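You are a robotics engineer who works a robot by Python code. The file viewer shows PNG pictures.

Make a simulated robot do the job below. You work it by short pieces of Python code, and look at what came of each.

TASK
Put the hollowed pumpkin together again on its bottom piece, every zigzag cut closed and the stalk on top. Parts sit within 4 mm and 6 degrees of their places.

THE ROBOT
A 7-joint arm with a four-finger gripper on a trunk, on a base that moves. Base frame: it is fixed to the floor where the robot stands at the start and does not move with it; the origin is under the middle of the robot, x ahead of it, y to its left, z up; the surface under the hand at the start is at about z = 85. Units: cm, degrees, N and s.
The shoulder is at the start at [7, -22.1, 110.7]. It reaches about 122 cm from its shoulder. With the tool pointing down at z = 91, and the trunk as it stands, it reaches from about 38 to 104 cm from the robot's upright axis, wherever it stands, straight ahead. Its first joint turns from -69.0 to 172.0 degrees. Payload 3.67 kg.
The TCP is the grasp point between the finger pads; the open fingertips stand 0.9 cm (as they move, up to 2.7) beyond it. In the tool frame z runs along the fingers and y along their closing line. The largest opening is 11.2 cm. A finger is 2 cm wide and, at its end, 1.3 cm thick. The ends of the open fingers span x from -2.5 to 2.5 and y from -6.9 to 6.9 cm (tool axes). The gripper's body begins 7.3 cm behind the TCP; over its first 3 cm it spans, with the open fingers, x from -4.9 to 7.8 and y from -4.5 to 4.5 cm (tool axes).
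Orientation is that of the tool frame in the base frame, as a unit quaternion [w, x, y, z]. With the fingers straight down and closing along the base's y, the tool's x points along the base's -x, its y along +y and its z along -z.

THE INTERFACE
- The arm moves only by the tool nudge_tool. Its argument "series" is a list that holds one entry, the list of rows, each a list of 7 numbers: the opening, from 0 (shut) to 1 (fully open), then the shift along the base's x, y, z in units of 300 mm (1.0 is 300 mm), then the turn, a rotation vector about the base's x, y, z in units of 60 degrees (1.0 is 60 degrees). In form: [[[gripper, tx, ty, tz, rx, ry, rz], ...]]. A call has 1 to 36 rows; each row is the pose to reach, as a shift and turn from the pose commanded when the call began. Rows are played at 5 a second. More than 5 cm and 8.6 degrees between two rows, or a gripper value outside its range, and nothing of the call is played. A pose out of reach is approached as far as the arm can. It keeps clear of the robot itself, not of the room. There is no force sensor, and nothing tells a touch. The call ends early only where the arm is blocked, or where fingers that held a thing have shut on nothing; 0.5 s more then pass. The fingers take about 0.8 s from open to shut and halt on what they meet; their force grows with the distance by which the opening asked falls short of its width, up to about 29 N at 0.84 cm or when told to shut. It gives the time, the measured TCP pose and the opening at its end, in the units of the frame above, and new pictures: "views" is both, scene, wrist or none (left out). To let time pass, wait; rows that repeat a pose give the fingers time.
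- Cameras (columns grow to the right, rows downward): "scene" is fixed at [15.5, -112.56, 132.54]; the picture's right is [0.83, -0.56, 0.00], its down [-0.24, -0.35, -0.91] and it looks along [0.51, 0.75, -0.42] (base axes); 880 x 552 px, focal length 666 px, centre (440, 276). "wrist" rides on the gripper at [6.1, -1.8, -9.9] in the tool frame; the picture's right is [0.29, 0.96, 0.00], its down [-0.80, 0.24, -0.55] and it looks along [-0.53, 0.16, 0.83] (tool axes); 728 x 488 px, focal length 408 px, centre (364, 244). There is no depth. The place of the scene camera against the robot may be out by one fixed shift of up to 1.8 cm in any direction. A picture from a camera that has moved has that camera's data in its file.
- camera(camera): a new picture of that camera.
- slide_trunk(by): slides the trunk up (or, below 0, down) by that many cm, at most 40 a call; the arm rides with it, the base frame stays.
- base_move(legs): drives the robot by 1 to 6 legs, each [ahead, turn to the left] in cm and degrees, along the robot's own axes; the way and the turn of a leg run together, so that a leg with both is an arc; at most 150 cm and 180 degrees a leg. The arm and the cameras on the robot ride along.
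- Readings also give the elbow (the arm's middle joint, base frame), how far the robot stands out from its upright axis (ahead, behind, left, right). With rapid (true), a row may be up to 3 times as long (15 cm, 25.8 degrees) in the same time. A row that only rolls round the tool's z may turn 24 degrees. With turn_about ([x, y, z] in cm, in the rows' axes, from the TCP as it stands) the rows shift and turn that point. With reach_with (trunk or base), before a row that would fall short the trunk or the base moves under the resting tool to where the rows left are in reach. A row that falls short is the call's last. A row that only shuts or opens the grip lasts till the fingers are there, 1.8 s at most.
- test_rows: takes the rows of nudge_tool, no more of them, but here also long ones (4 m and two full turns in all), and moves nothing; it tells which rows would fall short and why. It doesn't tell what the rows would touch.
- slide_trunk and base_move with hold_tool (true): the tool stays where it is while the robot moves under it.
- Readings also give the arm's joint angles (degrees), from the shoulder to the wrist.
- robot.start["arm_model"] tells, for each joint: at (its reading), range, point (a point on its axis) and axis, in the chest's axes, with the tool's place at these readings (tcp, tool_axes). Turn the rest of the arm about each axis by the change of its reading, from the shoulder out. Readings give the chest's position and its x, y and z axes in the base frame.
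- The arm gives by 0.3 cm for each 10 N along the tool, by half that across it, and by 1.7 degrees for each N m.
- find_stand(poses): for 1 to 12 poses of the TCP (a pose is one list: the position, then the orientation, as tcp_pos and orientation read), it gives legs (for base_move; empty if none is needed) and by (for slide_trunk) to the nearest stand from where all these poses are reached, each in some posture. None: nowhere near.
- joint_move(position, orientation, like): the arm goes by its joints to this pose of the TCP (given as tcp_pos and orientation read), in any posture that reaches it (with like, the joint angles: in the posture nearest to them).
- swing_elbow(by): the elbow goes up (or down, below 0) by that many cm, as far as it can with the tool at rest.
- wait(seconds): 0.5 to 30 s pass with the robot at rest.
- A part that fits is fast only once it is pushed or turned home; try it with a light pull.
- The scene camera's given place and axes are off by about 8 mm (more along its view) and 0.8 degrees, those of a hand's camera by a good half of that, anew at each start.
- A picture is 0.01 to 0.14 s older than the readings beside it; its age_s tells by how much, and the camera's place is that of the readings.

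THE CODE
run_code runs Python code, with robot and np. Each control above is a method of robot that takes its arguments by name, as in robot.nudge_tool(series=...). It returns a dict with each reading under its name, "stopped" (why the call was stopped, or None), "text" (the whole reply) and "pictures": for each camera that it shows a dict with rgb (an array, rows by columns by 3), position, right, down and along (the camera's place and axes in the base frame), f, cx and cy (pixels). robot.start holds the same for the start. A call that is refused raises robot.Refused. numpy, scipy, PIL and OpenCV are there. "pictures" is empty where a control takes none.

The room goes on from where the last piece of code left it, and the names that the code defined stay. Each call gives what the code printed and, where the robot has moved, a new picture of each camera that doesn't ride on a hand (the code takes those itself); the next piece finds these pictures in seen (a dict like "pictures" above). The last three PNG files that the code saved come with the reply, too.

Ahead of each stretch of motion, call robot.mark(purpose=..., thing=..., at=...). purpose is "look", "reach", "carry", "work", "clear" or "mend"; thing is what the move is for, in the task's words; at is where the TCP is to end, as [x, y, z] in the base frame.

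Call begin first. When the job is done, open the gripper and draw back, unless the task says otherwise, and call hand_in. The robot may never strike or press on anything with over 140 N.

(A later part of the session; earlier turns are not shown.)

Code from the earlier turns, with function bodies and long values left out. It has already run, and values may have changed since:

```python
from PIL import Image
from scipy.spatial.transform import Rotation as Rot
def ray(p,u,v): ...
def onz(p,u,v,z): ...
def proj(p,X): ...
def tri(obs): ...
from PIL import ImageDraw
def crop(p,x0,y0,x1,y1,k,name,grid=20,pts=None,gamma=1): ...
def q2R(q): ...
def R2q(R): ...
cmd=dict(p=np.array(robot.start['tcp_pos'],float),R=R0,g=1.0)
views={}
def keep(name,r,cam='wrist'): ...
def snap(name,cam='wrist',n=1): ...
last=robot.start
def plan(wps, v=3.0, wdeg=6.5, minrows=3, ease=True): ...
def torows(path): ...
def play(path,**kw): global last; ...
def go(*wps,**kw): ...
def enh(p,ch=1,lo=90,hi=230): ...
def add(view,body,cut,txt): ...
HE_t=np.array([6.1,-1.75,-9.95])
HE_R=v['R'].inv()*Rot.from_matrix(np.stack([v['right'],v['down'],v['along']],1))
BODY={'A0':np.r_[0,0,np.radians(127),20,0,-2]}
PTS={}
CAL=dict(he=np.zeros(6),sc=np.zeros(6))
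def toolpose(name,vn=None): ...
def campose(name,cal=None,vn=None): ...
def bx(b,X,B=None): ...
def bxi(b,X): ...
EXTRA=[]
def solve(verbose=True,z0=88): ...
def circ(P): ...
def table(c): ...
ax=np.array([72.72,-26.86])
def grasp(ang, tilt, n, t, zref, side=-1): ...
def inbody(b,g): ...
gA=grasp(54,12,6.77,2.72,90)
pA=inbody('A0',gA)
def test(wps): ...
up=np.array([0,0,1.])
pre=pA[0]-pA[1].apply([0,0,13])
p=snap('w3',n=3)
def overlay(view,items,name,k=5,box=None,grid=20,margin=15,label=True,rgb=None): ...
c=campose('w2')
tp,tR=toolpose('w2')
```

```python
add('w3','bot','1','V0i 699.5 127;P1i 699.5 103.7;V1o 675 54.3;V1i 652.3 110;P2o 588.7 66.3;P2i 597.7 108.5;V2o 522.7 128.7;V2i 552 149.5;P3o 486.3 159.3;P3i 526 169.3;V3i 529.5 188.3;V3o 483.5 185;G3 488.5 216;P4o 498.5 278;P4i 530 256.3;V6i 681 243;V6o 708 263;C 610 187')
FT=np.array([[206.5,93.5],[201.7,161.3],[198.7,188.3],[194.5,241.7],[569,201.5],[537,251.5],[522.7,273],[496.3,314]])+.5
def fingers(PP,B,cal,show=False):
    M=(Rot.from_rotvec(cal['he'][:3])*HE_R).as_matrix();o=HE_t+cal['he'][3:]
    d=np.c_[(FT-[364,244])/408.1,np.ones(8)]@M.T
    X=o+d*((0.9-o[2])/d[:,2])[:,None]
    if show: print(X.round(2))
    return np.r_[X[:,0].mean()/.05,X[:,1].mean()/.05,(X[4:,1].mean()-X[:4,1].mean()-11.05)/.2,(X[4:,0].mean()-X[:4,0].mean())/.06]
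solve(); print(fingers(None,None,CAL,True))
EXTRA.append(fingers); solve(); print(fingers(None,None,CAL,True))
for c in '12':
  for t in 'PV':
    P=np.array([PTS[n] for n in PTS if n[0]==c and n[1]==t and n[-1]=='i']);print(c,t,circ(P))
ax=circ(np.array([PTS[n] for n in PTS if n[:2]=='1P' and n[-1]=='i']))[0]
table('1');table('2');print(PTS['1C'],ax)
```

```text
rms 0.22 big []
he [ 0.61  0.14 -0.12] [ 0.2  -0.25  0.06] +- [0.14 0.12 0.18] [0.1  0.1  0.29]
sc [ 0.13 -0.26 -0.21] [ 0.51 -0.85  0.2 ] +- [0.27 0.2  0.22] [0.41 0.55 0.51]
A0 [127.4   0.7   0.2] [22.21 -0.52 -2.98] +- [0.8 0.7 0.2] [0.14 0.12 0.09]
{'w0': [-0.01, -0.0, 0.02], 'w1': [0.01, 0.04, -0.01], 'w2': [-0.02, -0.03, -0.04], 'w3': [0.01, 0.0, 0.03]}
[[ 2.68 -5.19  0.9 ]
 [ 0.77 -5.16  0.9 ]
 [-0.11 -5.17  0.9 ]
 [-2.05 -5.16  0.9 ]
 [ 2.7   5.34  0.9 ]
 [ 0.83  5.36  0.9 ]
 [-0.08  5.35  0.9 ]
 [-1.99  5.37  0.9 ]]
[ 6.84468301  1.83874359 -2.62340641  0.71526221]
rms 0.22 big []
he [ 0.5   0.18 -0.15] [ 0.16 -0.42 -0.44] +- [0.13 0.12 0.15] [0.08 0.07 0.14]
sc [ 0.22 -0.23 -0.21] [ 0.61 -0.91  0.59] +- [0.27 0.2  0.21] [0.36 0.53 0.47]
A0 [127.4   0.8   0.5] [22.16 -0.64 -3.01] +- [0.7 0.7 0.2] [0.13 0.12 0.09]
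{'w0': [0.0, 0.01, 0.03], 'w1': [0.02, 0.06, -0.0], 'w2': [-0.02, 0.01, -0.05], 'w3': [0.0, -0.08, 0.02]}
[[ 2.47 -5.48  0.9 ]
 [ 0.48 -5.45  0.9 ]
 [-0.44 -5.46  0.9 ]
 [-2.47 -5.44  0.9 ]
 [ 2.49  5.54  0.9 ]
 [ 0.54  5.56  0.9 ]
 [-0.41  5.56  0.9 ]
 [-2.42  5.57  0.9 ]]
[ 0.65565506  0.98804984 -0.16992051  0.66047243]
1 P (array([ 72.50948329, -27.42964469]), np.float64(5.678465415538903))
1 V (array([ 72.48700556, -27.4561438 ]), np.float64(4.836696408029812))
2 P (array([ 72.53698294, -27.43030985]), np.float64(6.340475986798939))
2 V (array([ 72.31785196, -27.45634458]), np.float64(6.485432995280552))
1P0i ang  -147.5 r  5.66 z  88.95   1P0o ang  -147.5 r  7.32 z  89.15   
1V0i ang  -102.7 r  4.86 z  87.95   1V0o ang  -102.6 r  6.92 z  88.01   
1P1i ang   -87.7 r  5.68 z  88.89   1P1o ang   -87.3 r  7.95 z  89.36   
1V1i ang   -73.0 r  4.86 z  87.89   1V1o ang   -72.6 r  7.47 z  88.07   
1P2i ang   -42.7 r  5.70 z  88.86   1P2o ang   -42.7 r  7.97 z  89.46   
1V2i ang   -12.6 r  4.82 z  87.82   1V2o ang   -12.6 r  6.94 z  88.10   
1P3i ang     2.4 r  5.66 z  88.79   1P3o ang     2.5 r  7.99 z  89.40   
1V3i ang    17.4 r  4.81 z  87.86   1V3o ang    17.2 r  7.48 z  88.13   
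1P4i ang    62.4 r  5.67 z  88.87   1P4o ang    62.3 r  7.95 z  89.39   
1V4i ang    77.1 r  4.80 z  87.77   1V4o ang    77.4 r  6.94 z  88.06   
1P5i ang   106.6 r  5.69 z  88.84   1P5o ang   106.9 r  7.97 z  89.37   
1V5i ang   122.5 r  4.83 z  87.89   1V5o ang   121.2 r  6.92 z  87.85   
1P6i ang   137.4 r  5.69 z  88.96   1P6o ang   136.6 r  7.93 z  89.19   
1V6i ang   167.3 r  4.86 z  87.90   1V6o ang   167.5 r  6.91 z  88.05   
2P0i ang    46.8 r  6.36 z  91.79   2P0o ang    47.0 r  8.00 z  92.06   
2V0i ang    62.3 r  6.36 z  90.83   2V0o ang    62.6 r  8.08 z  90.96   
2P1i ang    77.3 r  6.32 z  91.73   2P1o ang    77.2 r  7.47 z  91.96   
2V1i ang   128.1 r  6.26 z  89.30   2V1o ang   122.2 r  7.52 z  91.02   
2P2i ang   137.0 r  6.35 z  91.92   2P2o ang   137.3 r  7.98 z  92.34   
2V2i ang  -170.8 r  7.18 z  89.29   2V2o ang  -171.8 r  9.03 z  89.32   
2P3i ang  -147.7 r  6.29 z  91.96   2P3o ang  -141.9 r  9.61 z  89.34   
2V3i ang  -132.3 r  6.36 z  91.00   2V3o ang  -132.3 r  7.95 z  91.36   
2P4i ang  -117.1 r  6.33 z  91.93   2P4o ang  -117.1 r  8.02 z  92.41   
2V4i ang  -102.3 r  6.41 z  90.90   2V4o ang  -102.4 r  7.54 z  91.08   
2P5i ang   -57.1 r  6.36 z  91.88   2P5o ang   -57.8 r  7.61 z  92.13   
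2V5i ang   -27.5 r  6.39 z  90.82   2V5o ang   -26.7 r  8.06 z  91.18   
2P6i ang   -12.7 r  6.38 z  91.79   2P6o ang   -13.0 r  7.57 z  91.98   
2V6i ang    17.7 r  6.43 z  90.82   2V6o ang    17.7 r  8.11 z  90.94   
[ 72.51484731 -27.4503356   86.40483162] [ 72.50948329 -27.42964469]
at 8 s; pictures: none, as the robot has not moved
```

```python
ax=np.array([72.5,-27.44]); PH=2.35
def polar(X):
    d=np.asarray(X)[...,:2]-ax; return np.degrees(np.arctan2(d[...,1],d[...,0])),np.linalg.norm(d,axis=-1),np.asarray(X)[...,2]
SEC={}
for n in PTS:
    if n[1] in 'PV' and n[-1]=='i': SEC[n[:-1]]=int(round((polar(PTS[n])[0]-PH)/15))%24
SEC['2V2']=12
print(SEC)
def structure(PP,B,cal):
    ns=[n for n in PP if n[:-1] in SEC]
    X=np.array([PP[n] for n in ns]);k=np.radians(15*np.array([SEC[n[:-1]] for n in ns]))
    m=np.array([n[:2]=='1P' and n[-1]=='i' for n in ns])
    c=np.linalg.lstsq(np.c_[np.ones(m.sum()),np.exp(1j*k[m])],X[m,0]+1j*X[m,1],rcond=None)[0]
    w=(X[:,0]+1j*X[:,1]-c[0])*np.exp(-1j*(k+np.angle(c[1])))
    out=[w.imag/.04]
    for g in sorted({n[:2] for n in ns}):
        m=np.array([n[:2]==g and n[-1]=='i' for n in ns])
        if m.sum()>1: out+=[(w.real[m]-w.real[m].mean())/.04,(X[m,2]-X[m,2].mean())/.05]
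        for gr in (True,False):
            m=np.array([n[:2]==g and n[-1]=='o' and ((SEC[n[:-1]]%3==2)==gr) for n in ns])
            if m.sum()>1: out+=[(w.real[m]-w.real[m].mean())/.06,(X[m,2]-X[m,2].mean())/.07]
    return np.concatenate(out)
EXTRA.append(structure); solve(); table('1');table('2')
ax=circ(np.array([PTS[n] for n in PTS if n[:2]=='1P' and n[-1]=='i']))[0];print(ax)
gA=grasp(54.8,12,6.72,2.72,90.42)
pA=inbody('A0',gA); print(pA[0])
```

```text
{'1V0': 17, '1P1': 18, '1V1': 19, '1P2': 21, '1V2': 23, '1P3': 0, '1V3': 1, '1P4': 4, '1V4': 5, '1P5': 7, '1V5': 8, '1P6': 9, '1V6': 11, '1P0': 14, '2V0': 4, '2P1': 5, '2V1': 8, '2P2': 9, '2V2': 12, '2P3': 14, '2V3': 15, '2P4': 16, '2V4': 17, '2P5': 20, '2V5': 22, '2P6': 23, '2V6': 1, '2P0': 3}
rms 0.25 big []
he [ 0.52  0.16 -0.15] [ 0.16 -0.41 -0.43] +- [0.11 0.11 0.15] [0.08 0.06 0.14]
sc [ 0.21 -0.16 -0.22] [ 0.63 -0.93  0.71] +- [0.22 0.16 0.2 ] [0.36 0.48 0.42]
A0 [127.5   0.    0.2] [22.2  -0.64 -3.04] +- [0.3 0.3 0.1] [0.12 0.11 0.06]
{'w0': [0.01, 0.01, 0.02], 'w1': [0.02, 0.06, 0.0], 'w2': [-0.03, 0.01, -0.04], 'w3': [-0.0, -0.08, 0.02]}
1P0i ang  -147.5 r  5.65 z  88.87   1P0o ang  -147.6 r  7.31 z  89.20   
1V0i ang  -102.5 r  4.84 z  87.91   1V0o ang  -102.6 r  6.91 z  88.05   
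1P1i ang   -87.5 r  5.67 z  88.88   1P1o ang   -87.4 r  7.94 z  89.41   
1V1i ang   -72.7 r  4.85 z  87.88   1V1o ang   -72.4 r  7.46 z  88.08   
1P2i ang   -42.5 r  5.71 z  88.88   1P2o ang   -42.5 r  7.98 z  89.45   
1V2i ang   -12.5 r  4.84 z  87.85   1V2o ang   -12.5 r  6.95 z  88.09   
1P3i ang     2.5 r  5.69 z  88.83   1P3o ang     2.6 r  8.01 z  89.41   
1V3i ang    17.3 r  4.85 z  87.87   1V3o ang    17.3 r  7.50 z  88.12   
1P4i ang    62.2 r  5.69 z  88.88   1P4o ang    62.2 r  7.97 z  89.40   
1V4i ang    76.9 r  4.83 z  87.82   1V4o ang    77.2 r  6.95 z  88.06   
1P5i ang   106.9 r  5.68 z  88.90   1P5o ang   107.1 r  7.96 z  89.43   
1V5i ang   122.1 r  4.83 z  87.88   1V5o ang   121.9 r  6.92 z  88.07   
1P6i ang   137.2 r  5.68 z  88.92   1P6o ang   137.0 r  7.94 z  89.38   
1V6i ang   167.1 r  4.84 z  87.87   1V6o ang   167.3 r  6.89 z  88.04   
2P0i ang    47.0 r  6.36 z  91.91   2P0o ang    47.2 r  8.03 z  92.29   
2V0i ang    62.3 r  6.38 z  90.92   2V0o ang    62.4 r  8.09 z  91.09   
2P1i ang    77.3 r  6.35 z  91.88   2P1o ang    77.2 r  7.49 z  92.12   
2V1i ang   121.9 r  6.38 z  90.89   2V1o ang   122.1 r  7.53 z  91.04   
2P2i ang   137.2 r  6.36 z  91.90   2P2o ang   137.3 r  8.00 z  92.35   
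2V2i ang  -177.6 r  6.37 z  90.92   2V2o ang  -177.7 r  8.06 z  91.09   
2P3i ang  -147.7 r  6.32 z  91.89   2P3o ang  -147.5 r  7.48 z  92.16   
2V3i ang  -132.5 r  6.37 z  90.92   2V3o ang  -132.5 r  8.08 z  91.12   
2P4i ang  -117.4 r  6.33 z  91.89   2P4o ang  -117.4 r  8.02 z  92.35   
2V4i ang  -102.5 r  6.38 z  90.90   2V4o ang  -102.5 r  7.53 z  91.04   
2P5i ang   -57.4 r  6.36 z  91.89   2P5o ang   -57.6 r  7.55 z  92.21   
2V5i ang   -27.5 r  6.38 z  90.90   2V5o ang   -27.4 r  8.13 z  91.09   
2P6i ang   -12.6 r  6.36 z  91.89   2P6o ang   -12.7 r  7.53 z  92.15   
2V6i ang    17.5 r  6.43 z  90.90   2V6o ang    17.5 r  8.11 z  91.06   
[ 72.51721453 -27.43484047]
[ 87.10078991 -27.26200391  88.64994458]
at 8 s; pictures: none, as the robot has not moved
```

```python
robot.mark(purpose='reach',thing='lower pumpkin ring',at=pA[0].round(1).tolist())
r=go((pA[0]-pA[1].apply([0,0,6]),pA[1],.48),(pA[0],pA[1],.48),v=1.8)
p=snap('w4',n=2); overlay('w4',[('A0','1P'),('A0','1V'),('A0','2')],'b.png',k=2,box=(0,0,728,488),grid=0)
crop(snap('s4','scene'),420,130,600,300,6,'a.png',0)
```

```text
t 10.3 tcp [87.1, -27.21, 88.83] err [-0.    0.05  0.18] [0.12 0.37 0.09] w 5.76 J [129.2, 24.4, 21.8, 90.3, -49.5, -40.5, -61.8] stopped None
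w4 1P1o 52.1 186.9;1P1i 99.1 167.9;1P2o 164.6 285.6;1P2i 180.4 242.5;1P3o 292.3 306.6;1P3i 274.3 255.3;1P4o 418.4 182.9;1P4i 356.8 162.4;1P5i 325.9 27.5;1P0i 70.7 12.9;1V0o 71.4 128.4;1V0i 115.2 125.5;1V1o 114.1 209.8;1V1i 148.9 180.5;1V2o 257.4 273.2;1V2i 249.4 230.6;1V3o 332.9 268.3;1V3i 297.7 218.2;1V4o 398.7 112.8;1V4i 341.6 114.9;1V5i 288.2 10.0;2V0o 417.7 203.4;2V0i 364.2 188.5;2P1o 399.5 146.2;2P1i 358.4 144.4;2V4i 19.5 147.9;2P5o 77.3 291.7;2P5i 93.3 270.2;2V5o 187.1 328.1;2V5i 186.7 293.6;2P6o 215.8 343.4;2P6i 211.3 315.5;2V6o 322.5 321.4;2V6i 296.8 286.7;2P0o 386.9 277.6;2P0i 341.2 247.3
at 10 s; pictures: scene, b.png, a.png
```

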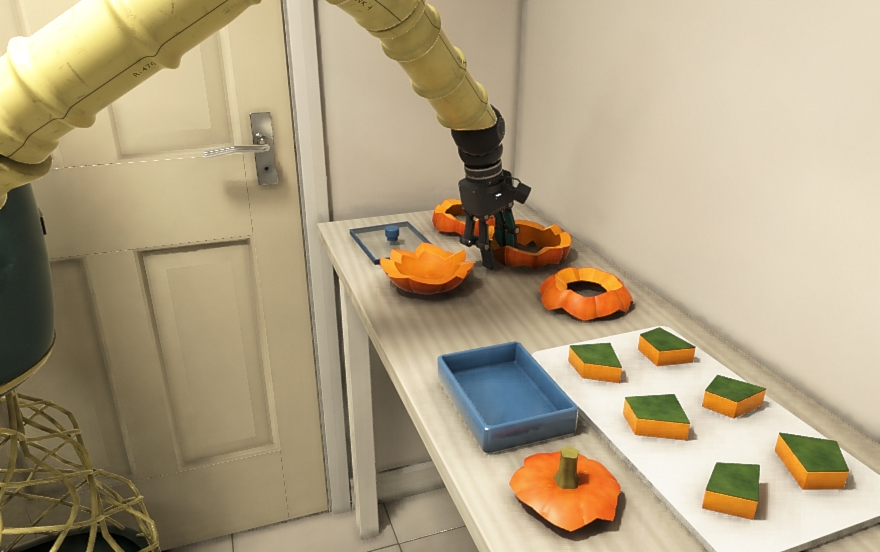

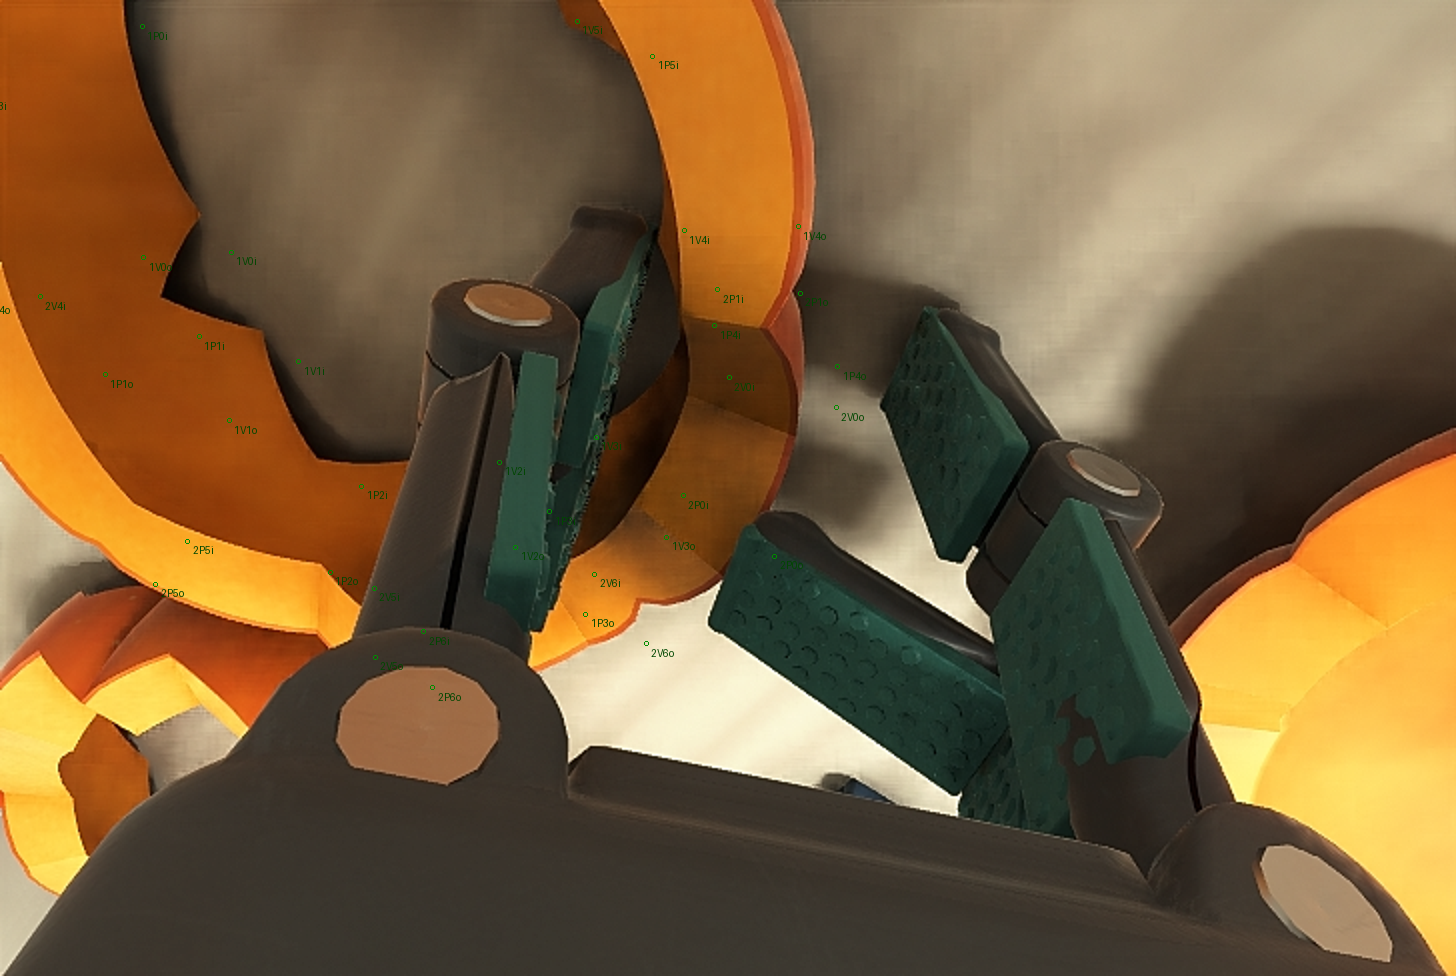

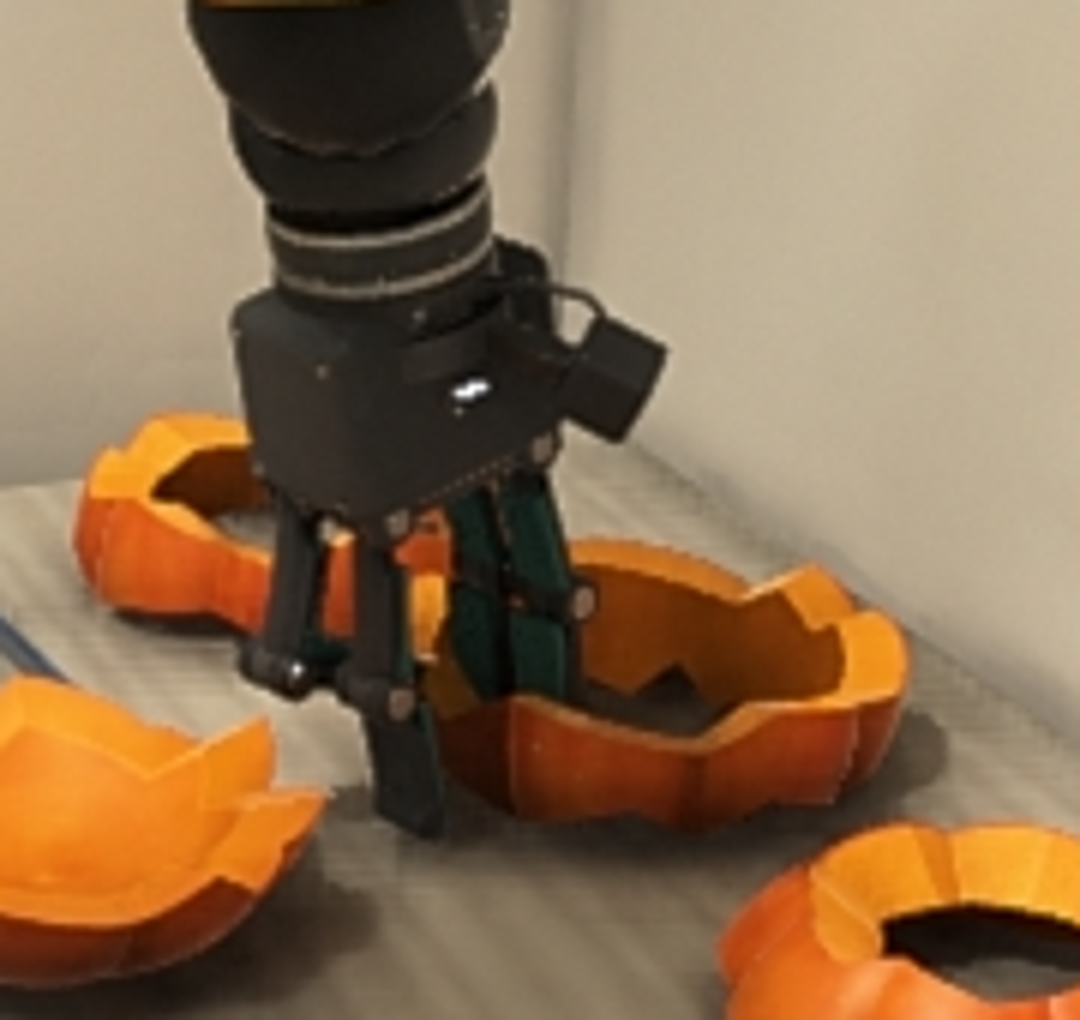

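```python
def intool(u,v,x):
    M=(Rot.from_rotvec(CAL['he'][:3])*HE_R).as_matrix();o=HE_t+CAL['he'][3:]
    d=M@np.array([(u+.5-364)/408.1,(v+.5-244)/408.1,1]); return (o+d*(x-o[0])/d[0]).round(2)
print('near outer',intool(464,153,2.47),intool(440,203,.5),'base',intool(512,221,2.5),intool(472,280,.45))
print('far outer',intool(375,263,-.44),intool(354,312,-2.45),'base',intool(478,398,-2.5))
print('near inner',intool(329,112,2.47),'base',intool(305,163,2.5))
print('open: base',intool(655,296,2.5),intool(603,352,.45),intool(118,152,2.5))
p=snap('w4b',n=2); print(np.abs(p['rgb'].astype(int)-views['w4']['rgb']).mean())
crop(p,0,0,420,400,3,'a.png')
crop(p,300,120,620,430,4,'b.png',gamma=.7)
print(last['text'])
```

```text
near outer [2.47 2.39 2.64] [0.5  2.36 2.64] base [ 2.5   2.71 -1.74] [ 0.45  2.64 -1.61]
far outer [-0.44  0.16 -0.67] [-2.45  0.11 -0.71] base [-2.5   3.9  -3.02]
near inner [ 2.47 -2.24  2.58] base [ 2.5  -2.45 -1.79]
open: base [ 2.5   5.59 -3.52] [ 0.45  5.83 -3.3 ] [ 2.5  -5.57 -3.55]
5.745576059869093
clock: 10.3
tcp_pos: [87.1, -27.21, 88.83]
orientation: [-0.075, 0.718, -0.689, 0.068]
width: 5.76
joint angles: [129.2, 24.4, 21.8, 90.3, -49.5, -40.5, -61.8]
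elbow: [46.08, -42.3, 138.41]
joints allow a turn about the tool's z of: [300.0, -120.0]
trunk travel left (down, up): [-55.5, 28.5]
robot x, y, heading: [0.03, -0.02, -0.1]
stands out: [91.2, 28.0, 30.0, 51.4]
chest position: [-0.08, 0.06, 110.69]
chest axes: [[1.0, 0.0001, 0.0001], [-0.0001, 1.0, 0.0003], [-0.0001, -0.0003, 1.0]]
at 10 s; pictures: a.png, b.png
```

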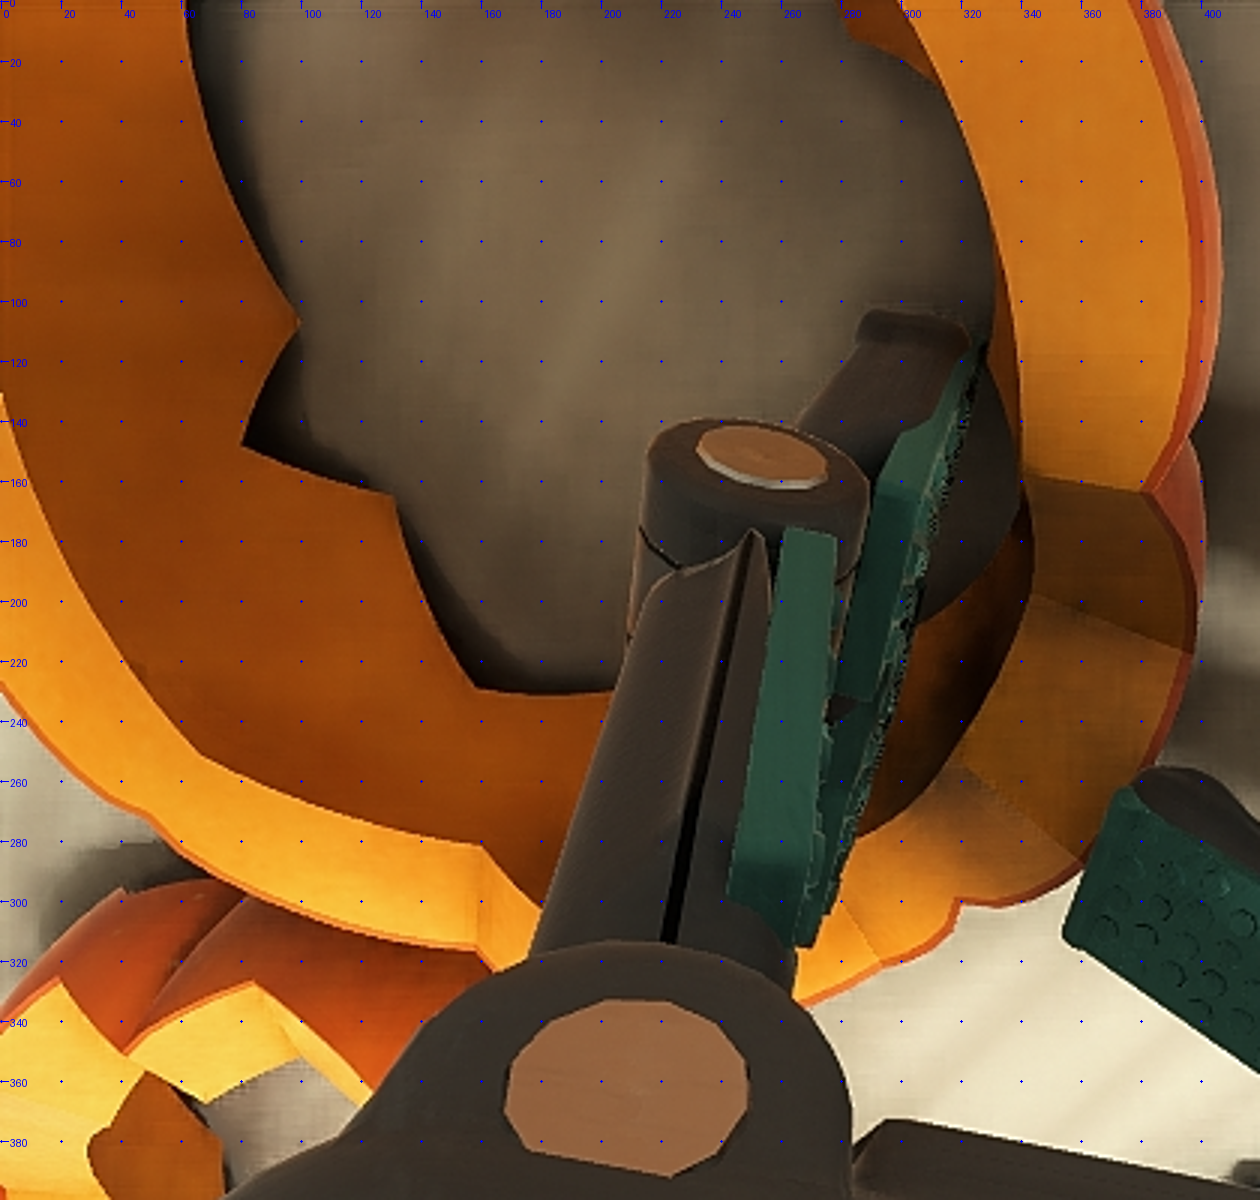

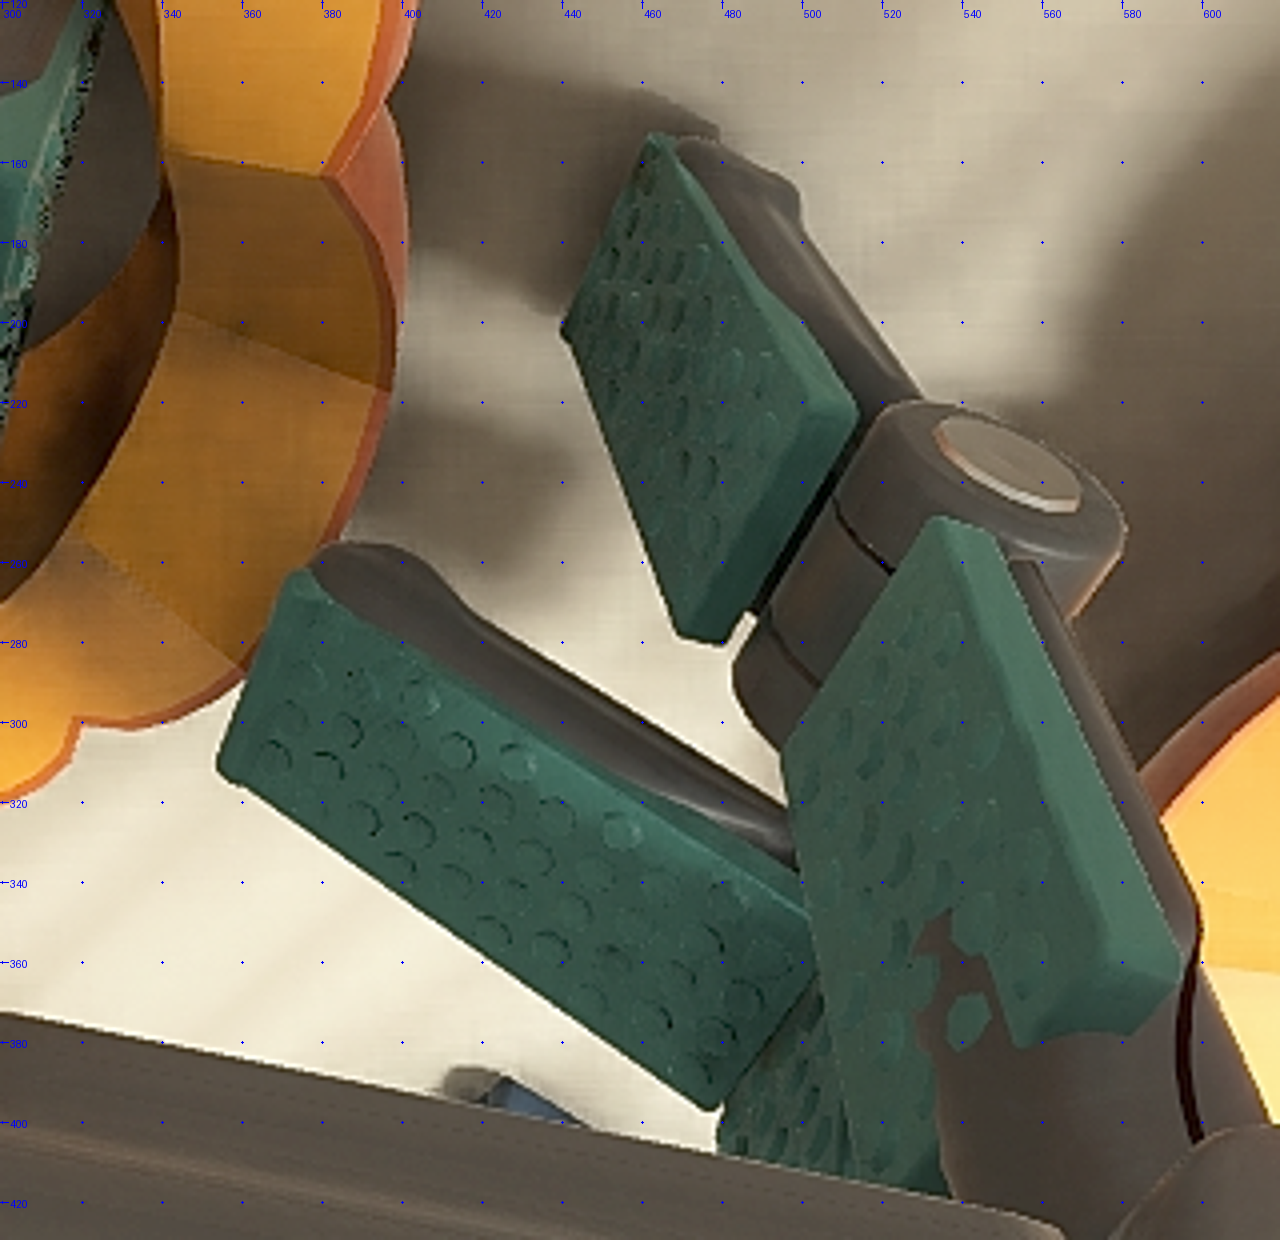

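```python
tg=pA[0]-pA[1].apply([0,0,4.5])
robot.mark(purpose='mend',thing='lower pumpkin ring',at=tg.round(1).tolist())
r=go((tg,pA[1],.6),v=1.5)
p=snap('w5',n=2); overlay('w5',[('A0','1P'),('A0','1V'),('A0','2')],'b.png',k=2,box=(0,0,728,488),grid=0)
crop(p,20,0,420,320,4,'a.png')
```

```text
t 11.9 tcp [86.21, -27.39, 93.34] err [ 0.04 -0.08  0.29] [0.18 0.3  0.26] w 6.61 J [133.1, 25.1, 22.1, 91.5, -48.2, -43.4, -62.6] stopped None
w5 1P1o 112.8 150.9;1P1i 151.8 135.0;1P2o 201.6 234.8;1P2i 215.8 197.9;1P3o 307.6 250.1;1P3i 293.3 207.1;1P4o 409.2 141.4;1P4i 361.1 126.7;1P5i 338.1 19.7;1P0i 138.4 8.8;1V0o 128.6 103.3;1V0i 164.9 100.6;1V1o 159.7 172.5;1V1i 190.2 146.9;1V2o 277.9 225.3;1V2i 272.2 188.6;1V3o 340.8 219.1;1V3i 312.4 176.8;1V4o 394.1 87.2;1V4i 349.1 89.7;1V5i 308.4 6.5;2V0o 407.8 153.3;2V0i 367.1 142.8;2P1o 393.2 105.3;2P1i 363.1 105.2;2V3o 37.9 15.7;2V3i 80.6 35.5;2P4o 19.6 73.1;2P4i 66.2 80.1;2V4o 72.0 117.1;2V4i 95.3 115.3;2P5o 136.9 232.5;2P5i 150.6 214.4;2V5o 222.1 266.3;2V5i 223.1 236.2;2P6o 247.7 273.9;2P6i 244.7 250.4;2V6o 333.3 255.7;2V6i 313.1 226.8;2P0o 384.3 210.1;2P0i 349.4 187.9
at 12 s; pictures: scene, b.png, a.png
```

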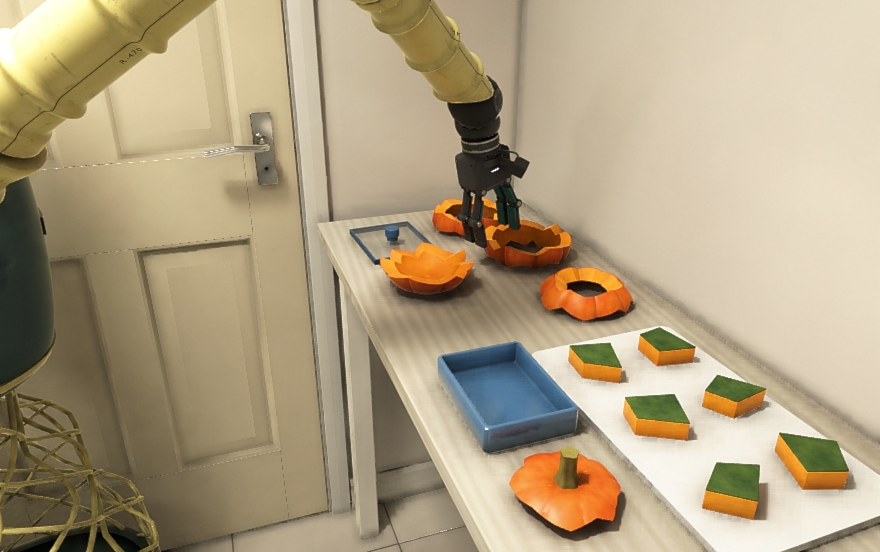

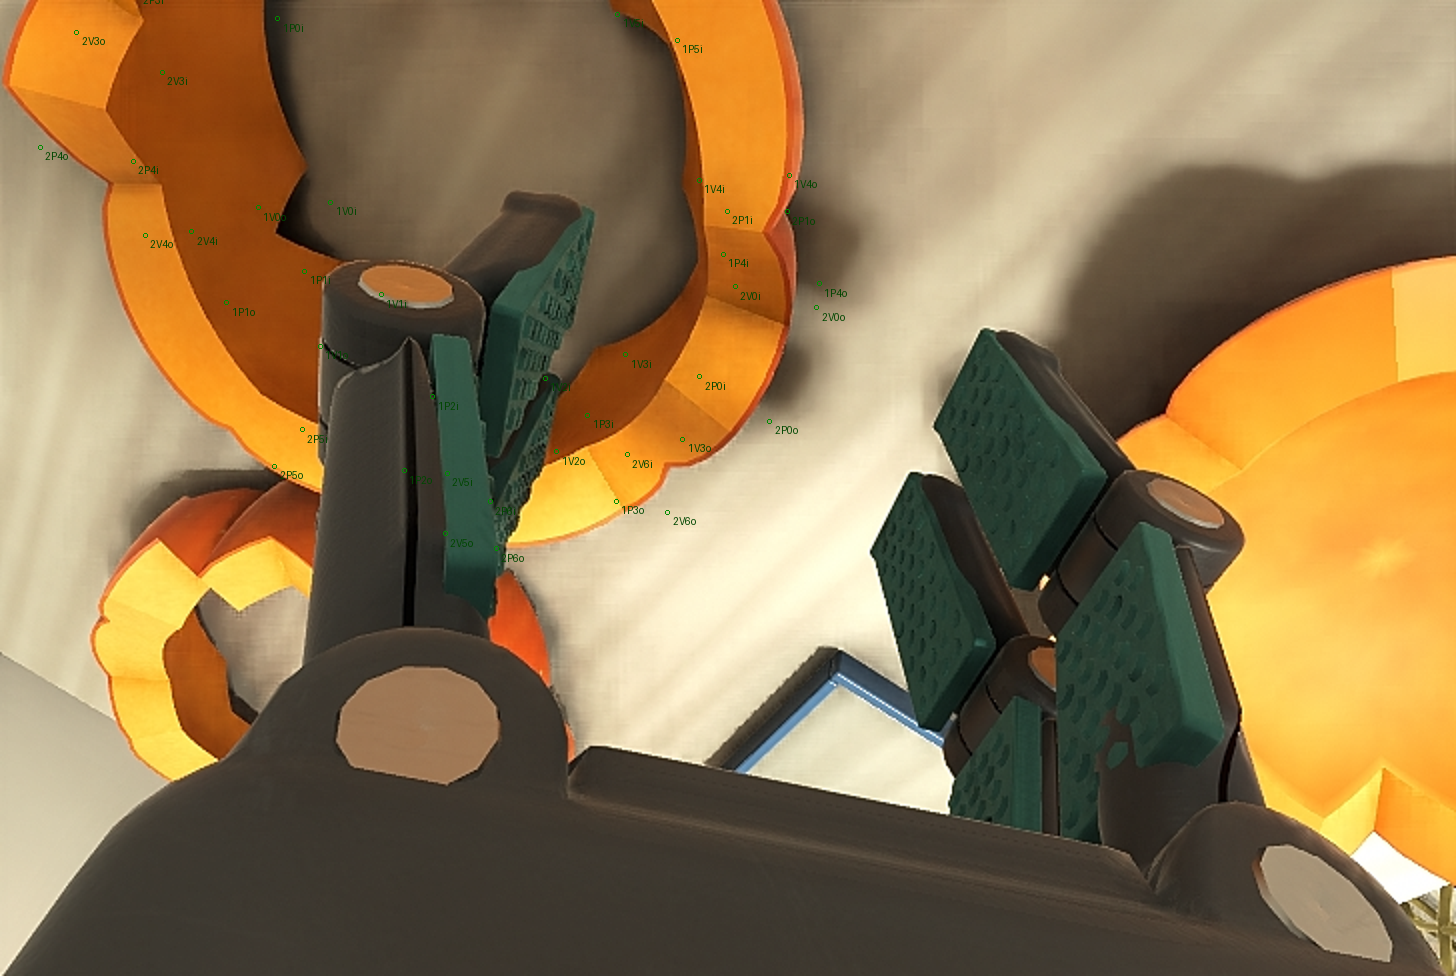

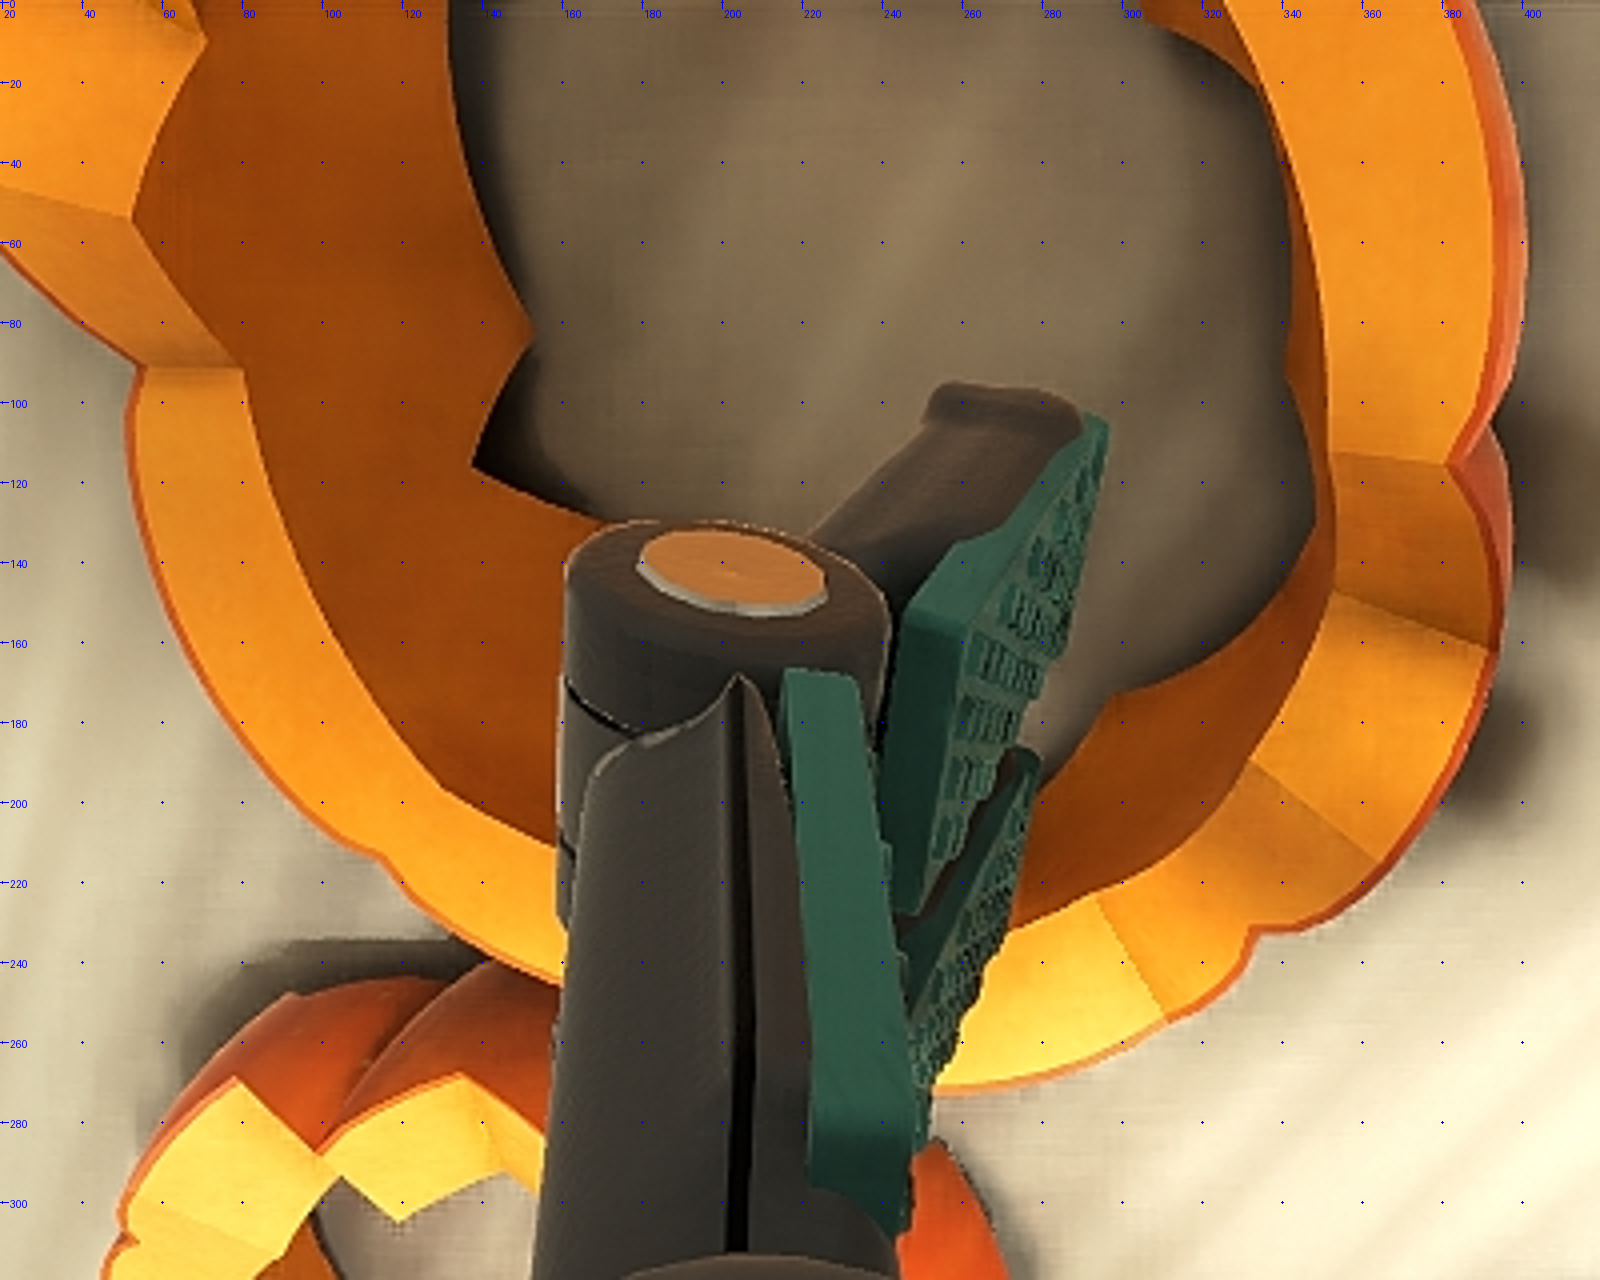

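```python
BODY['A1']=BODY['A0'].copy()
add('w5','A1','1','V0i 153 83.7;P1i 137.3 116;V4i 340.3 92;P4i 348.3 130;V3i 297 173.5;V5i 305.5 4.5')
add('w5','A1','2','V3i 71 9.5;P4i 52 54;V4o 55.5 91;V4i 80 91;P5i 130 197;P5o 115.5 213.5;V6i 292.7 223;V6o 311 254.3;P0i 331.7 188.7;P0o 364.7 215.5;V0i 353 147;V0o 392 162;P1i 352 112.3;P1o 380.7 115.5')
solve()
pA=inbody('A1',gA); print(pA[0],cmd['p'],(pA[1]*cmd['R'].inv()).as_rotvec(degrees=True))
print(intool(492,164,2.47),intool(456,236,-.44),intool(296.5,104,2.47),intool(279.5,187.5,-.44))
```

```text
rms 0.26 big []
he [ 0.54  0.14 -0.15] [ 0.17 -0.41 -0.44] +- [0.11 0.11 0.15] [0.08 0.06 0.14]
sc [ 0.22 -0.15 -0.22] [ 0.62 -0.96  0.73] +- [0.22 0.15 0.2 ] [0.36 0.48 0.42]
A0 [1.275e+02 1.000e-01 2.000e-01] [22.2  -0.64 -3.02] +- [0.3 0.3 0.1] [0.12 0.12 0.06]
A1 [1.219e+02 2.000e-01 1.000e-01] [22.69 -0.82 -3.1 ] +- [0.3 0.4 0.2] [0.1  0.1  0.11]
{'w0': [0.0, 0.01, 0.01], 'w1': [0.02, 0.06, 0.0], 'w2': [-0.03, 0.01, -0.04], 'w3': [-0.0, -0.08, 0.02], 'w5': [0.0, -0.0, 0.0]}
[ 87.67499009 -26.74919818  88.61284554] [ 86.16783777 -27.31468643  93.05185608] [-0.06667659  0.19315851 -5.60815007]
[2.47 3.35 2.39] [-0.44  3.34  2.31] [ 2.47 -3.25  2.39] [-0.44 -3.23  2.34]
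at 12 s; pictures: none, as the robot has not moved
```

```python
robot.mark(purpose='reach',thing='lower pumpkin ring',at=pA[0].round(1).tolist())
path=plan([(pA[0],pA[1],.6)],v=1.3)
path+=[(pA[0],pA[1],g) for g in (.5,.4,.32,.25,.18,0)]
r=play(path)
p=snap('w6',n=2); overlay('w6',[('A1','1P'),('A1','1V'),('A1','2')],'b.png',k=2,box=(0,0,728,488),grid=0)
crop(snap('s6','scene'),420,130,600,300,6,'a.png',0)
```

```text
t 15.6 tcp [87.75, -26.7, 88.77] err [0.08 0.05 0.16] [ 0.43 -0.16  0.26] w 3.06 J [129.1, 22.5, 20.9, 89.4, -48.4, -40.3, -56.5] stopped None
w6 1P1o 57.1 185.0;1P1i 103.9 166.3;1P2o 168.1 284.0;1P2i 184.2 241.2;1P3o 295.1 306.1;1P3i 277.6 254.7;1P4o 422.3 183.7;1P4i 360.5 162.9;1P5i 330.8 27.7;1P0i 76.6 11.8;1V0o 76.5 126.8;1V0i 119.9 124.6;1V1o 118.4 208.1;1V1i 153.2 179.1;1V2o 260.5 272.3;1V2i 252.9 229.8;1V3o 335.9 268.1;1V3i 301.2 217.9;1V4o 403.1 113.3;1V4i 346.1 115.2;1V5i 292.7 9.2;2V0o 422.1 204.6;2V0i 368.2 188.5;2P1o 404.1 147.6;2P1i 363.3 145.7;2V4i 25.4 145.6;2P5o 82.8 289.0;2P5i 97.8 268.2;2V5o 190.3 326.5;2V5i 190.3 292.0;2P6o 218.9 342.0;2P6i 214.7 314.2;2V6o 325.4 321.6;2V6i 299.7 285.7;2P0o 390.9 278.7;2P0i 344.5 246.3
at 16 s; pictures: scene, b.png, a.png
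```

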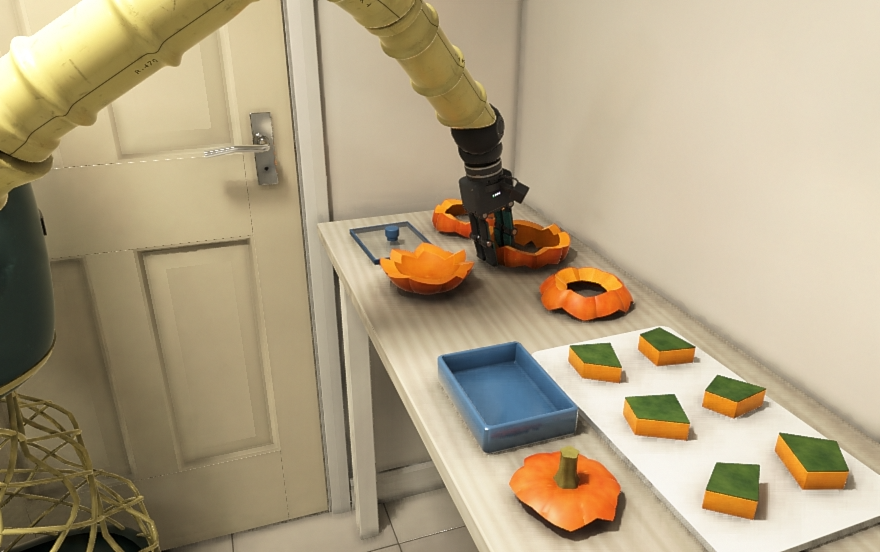

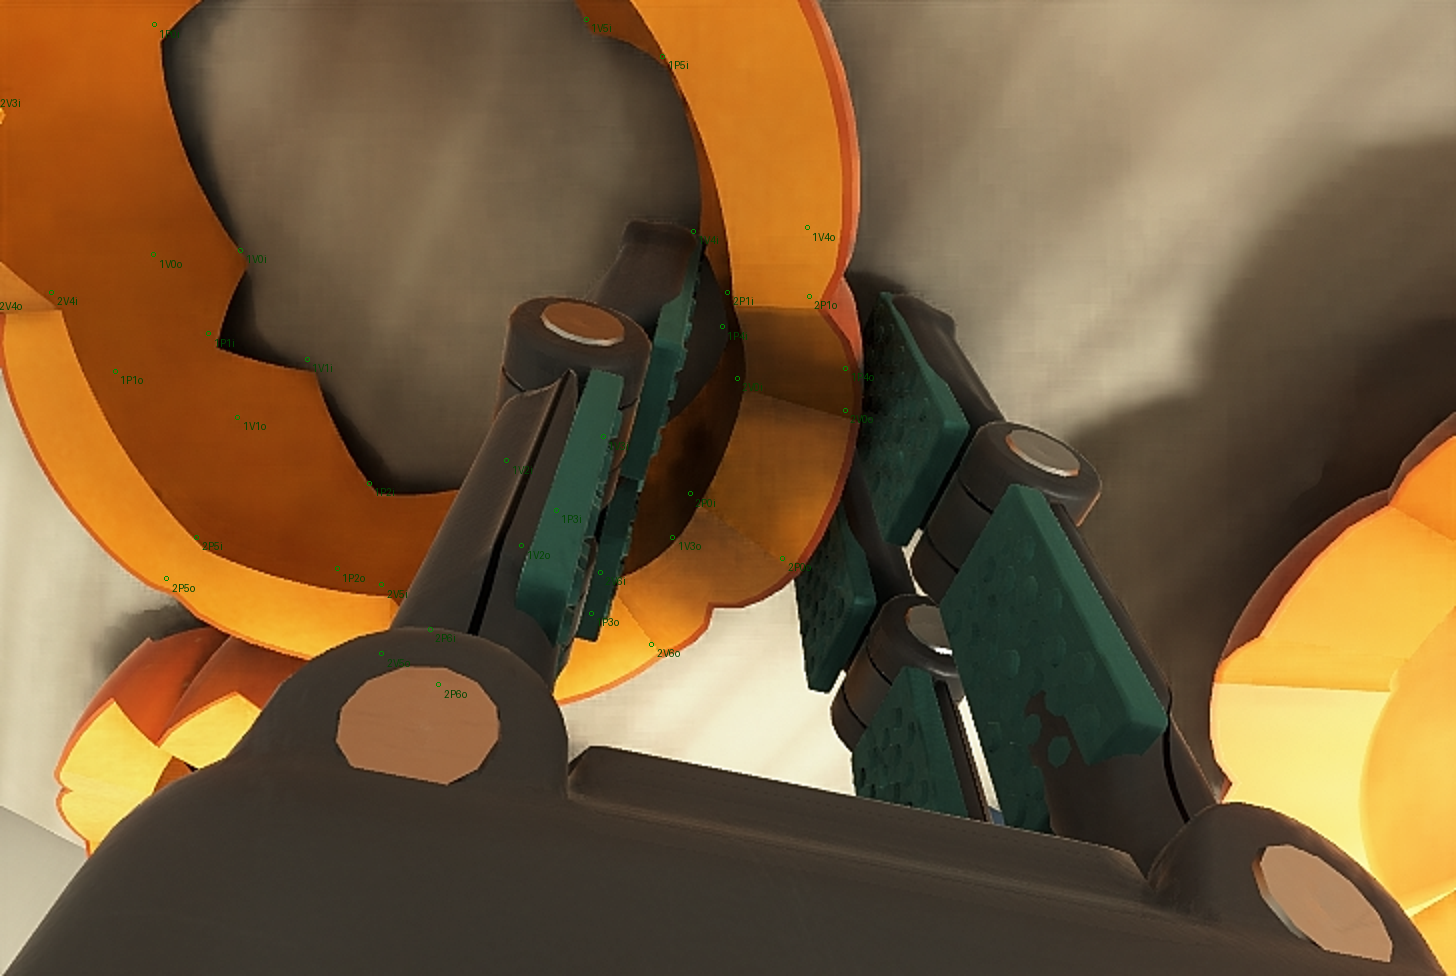

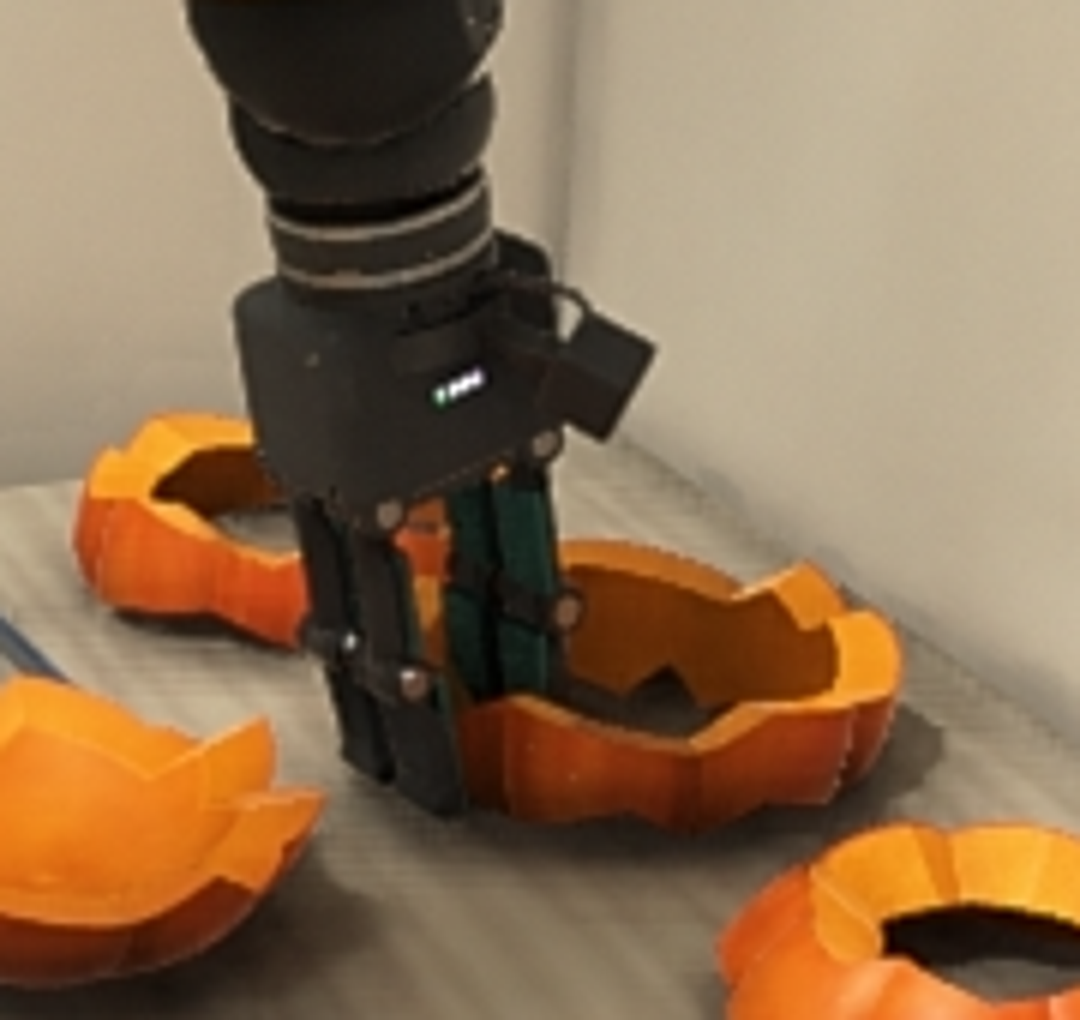

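```python
robot.mark(purpose='carry',thing='lower pumpkin ring',at=gA[0].round(1).tolist())
r=go((pA[0]+[0,0,8],pA[1],0),v=2.2)
p=snap('w7',n=2); crop(p,0,0,450,360,3,'b.png')
crop(snap('s7','scene'),420,110,600,280,6,'a.png',0)
```

```text
t 17.3 tcp [87.87, -26.84, 96.67] err [ 0.2  -0.09  0.06] [0.04 0.26 0.22] w 3.0 J [134.2, 23.1, 22.3, 88.3, -45.4, -47.0, -59.1] stopped None
at 17 s; pictures: scene, b.png, a.png
```

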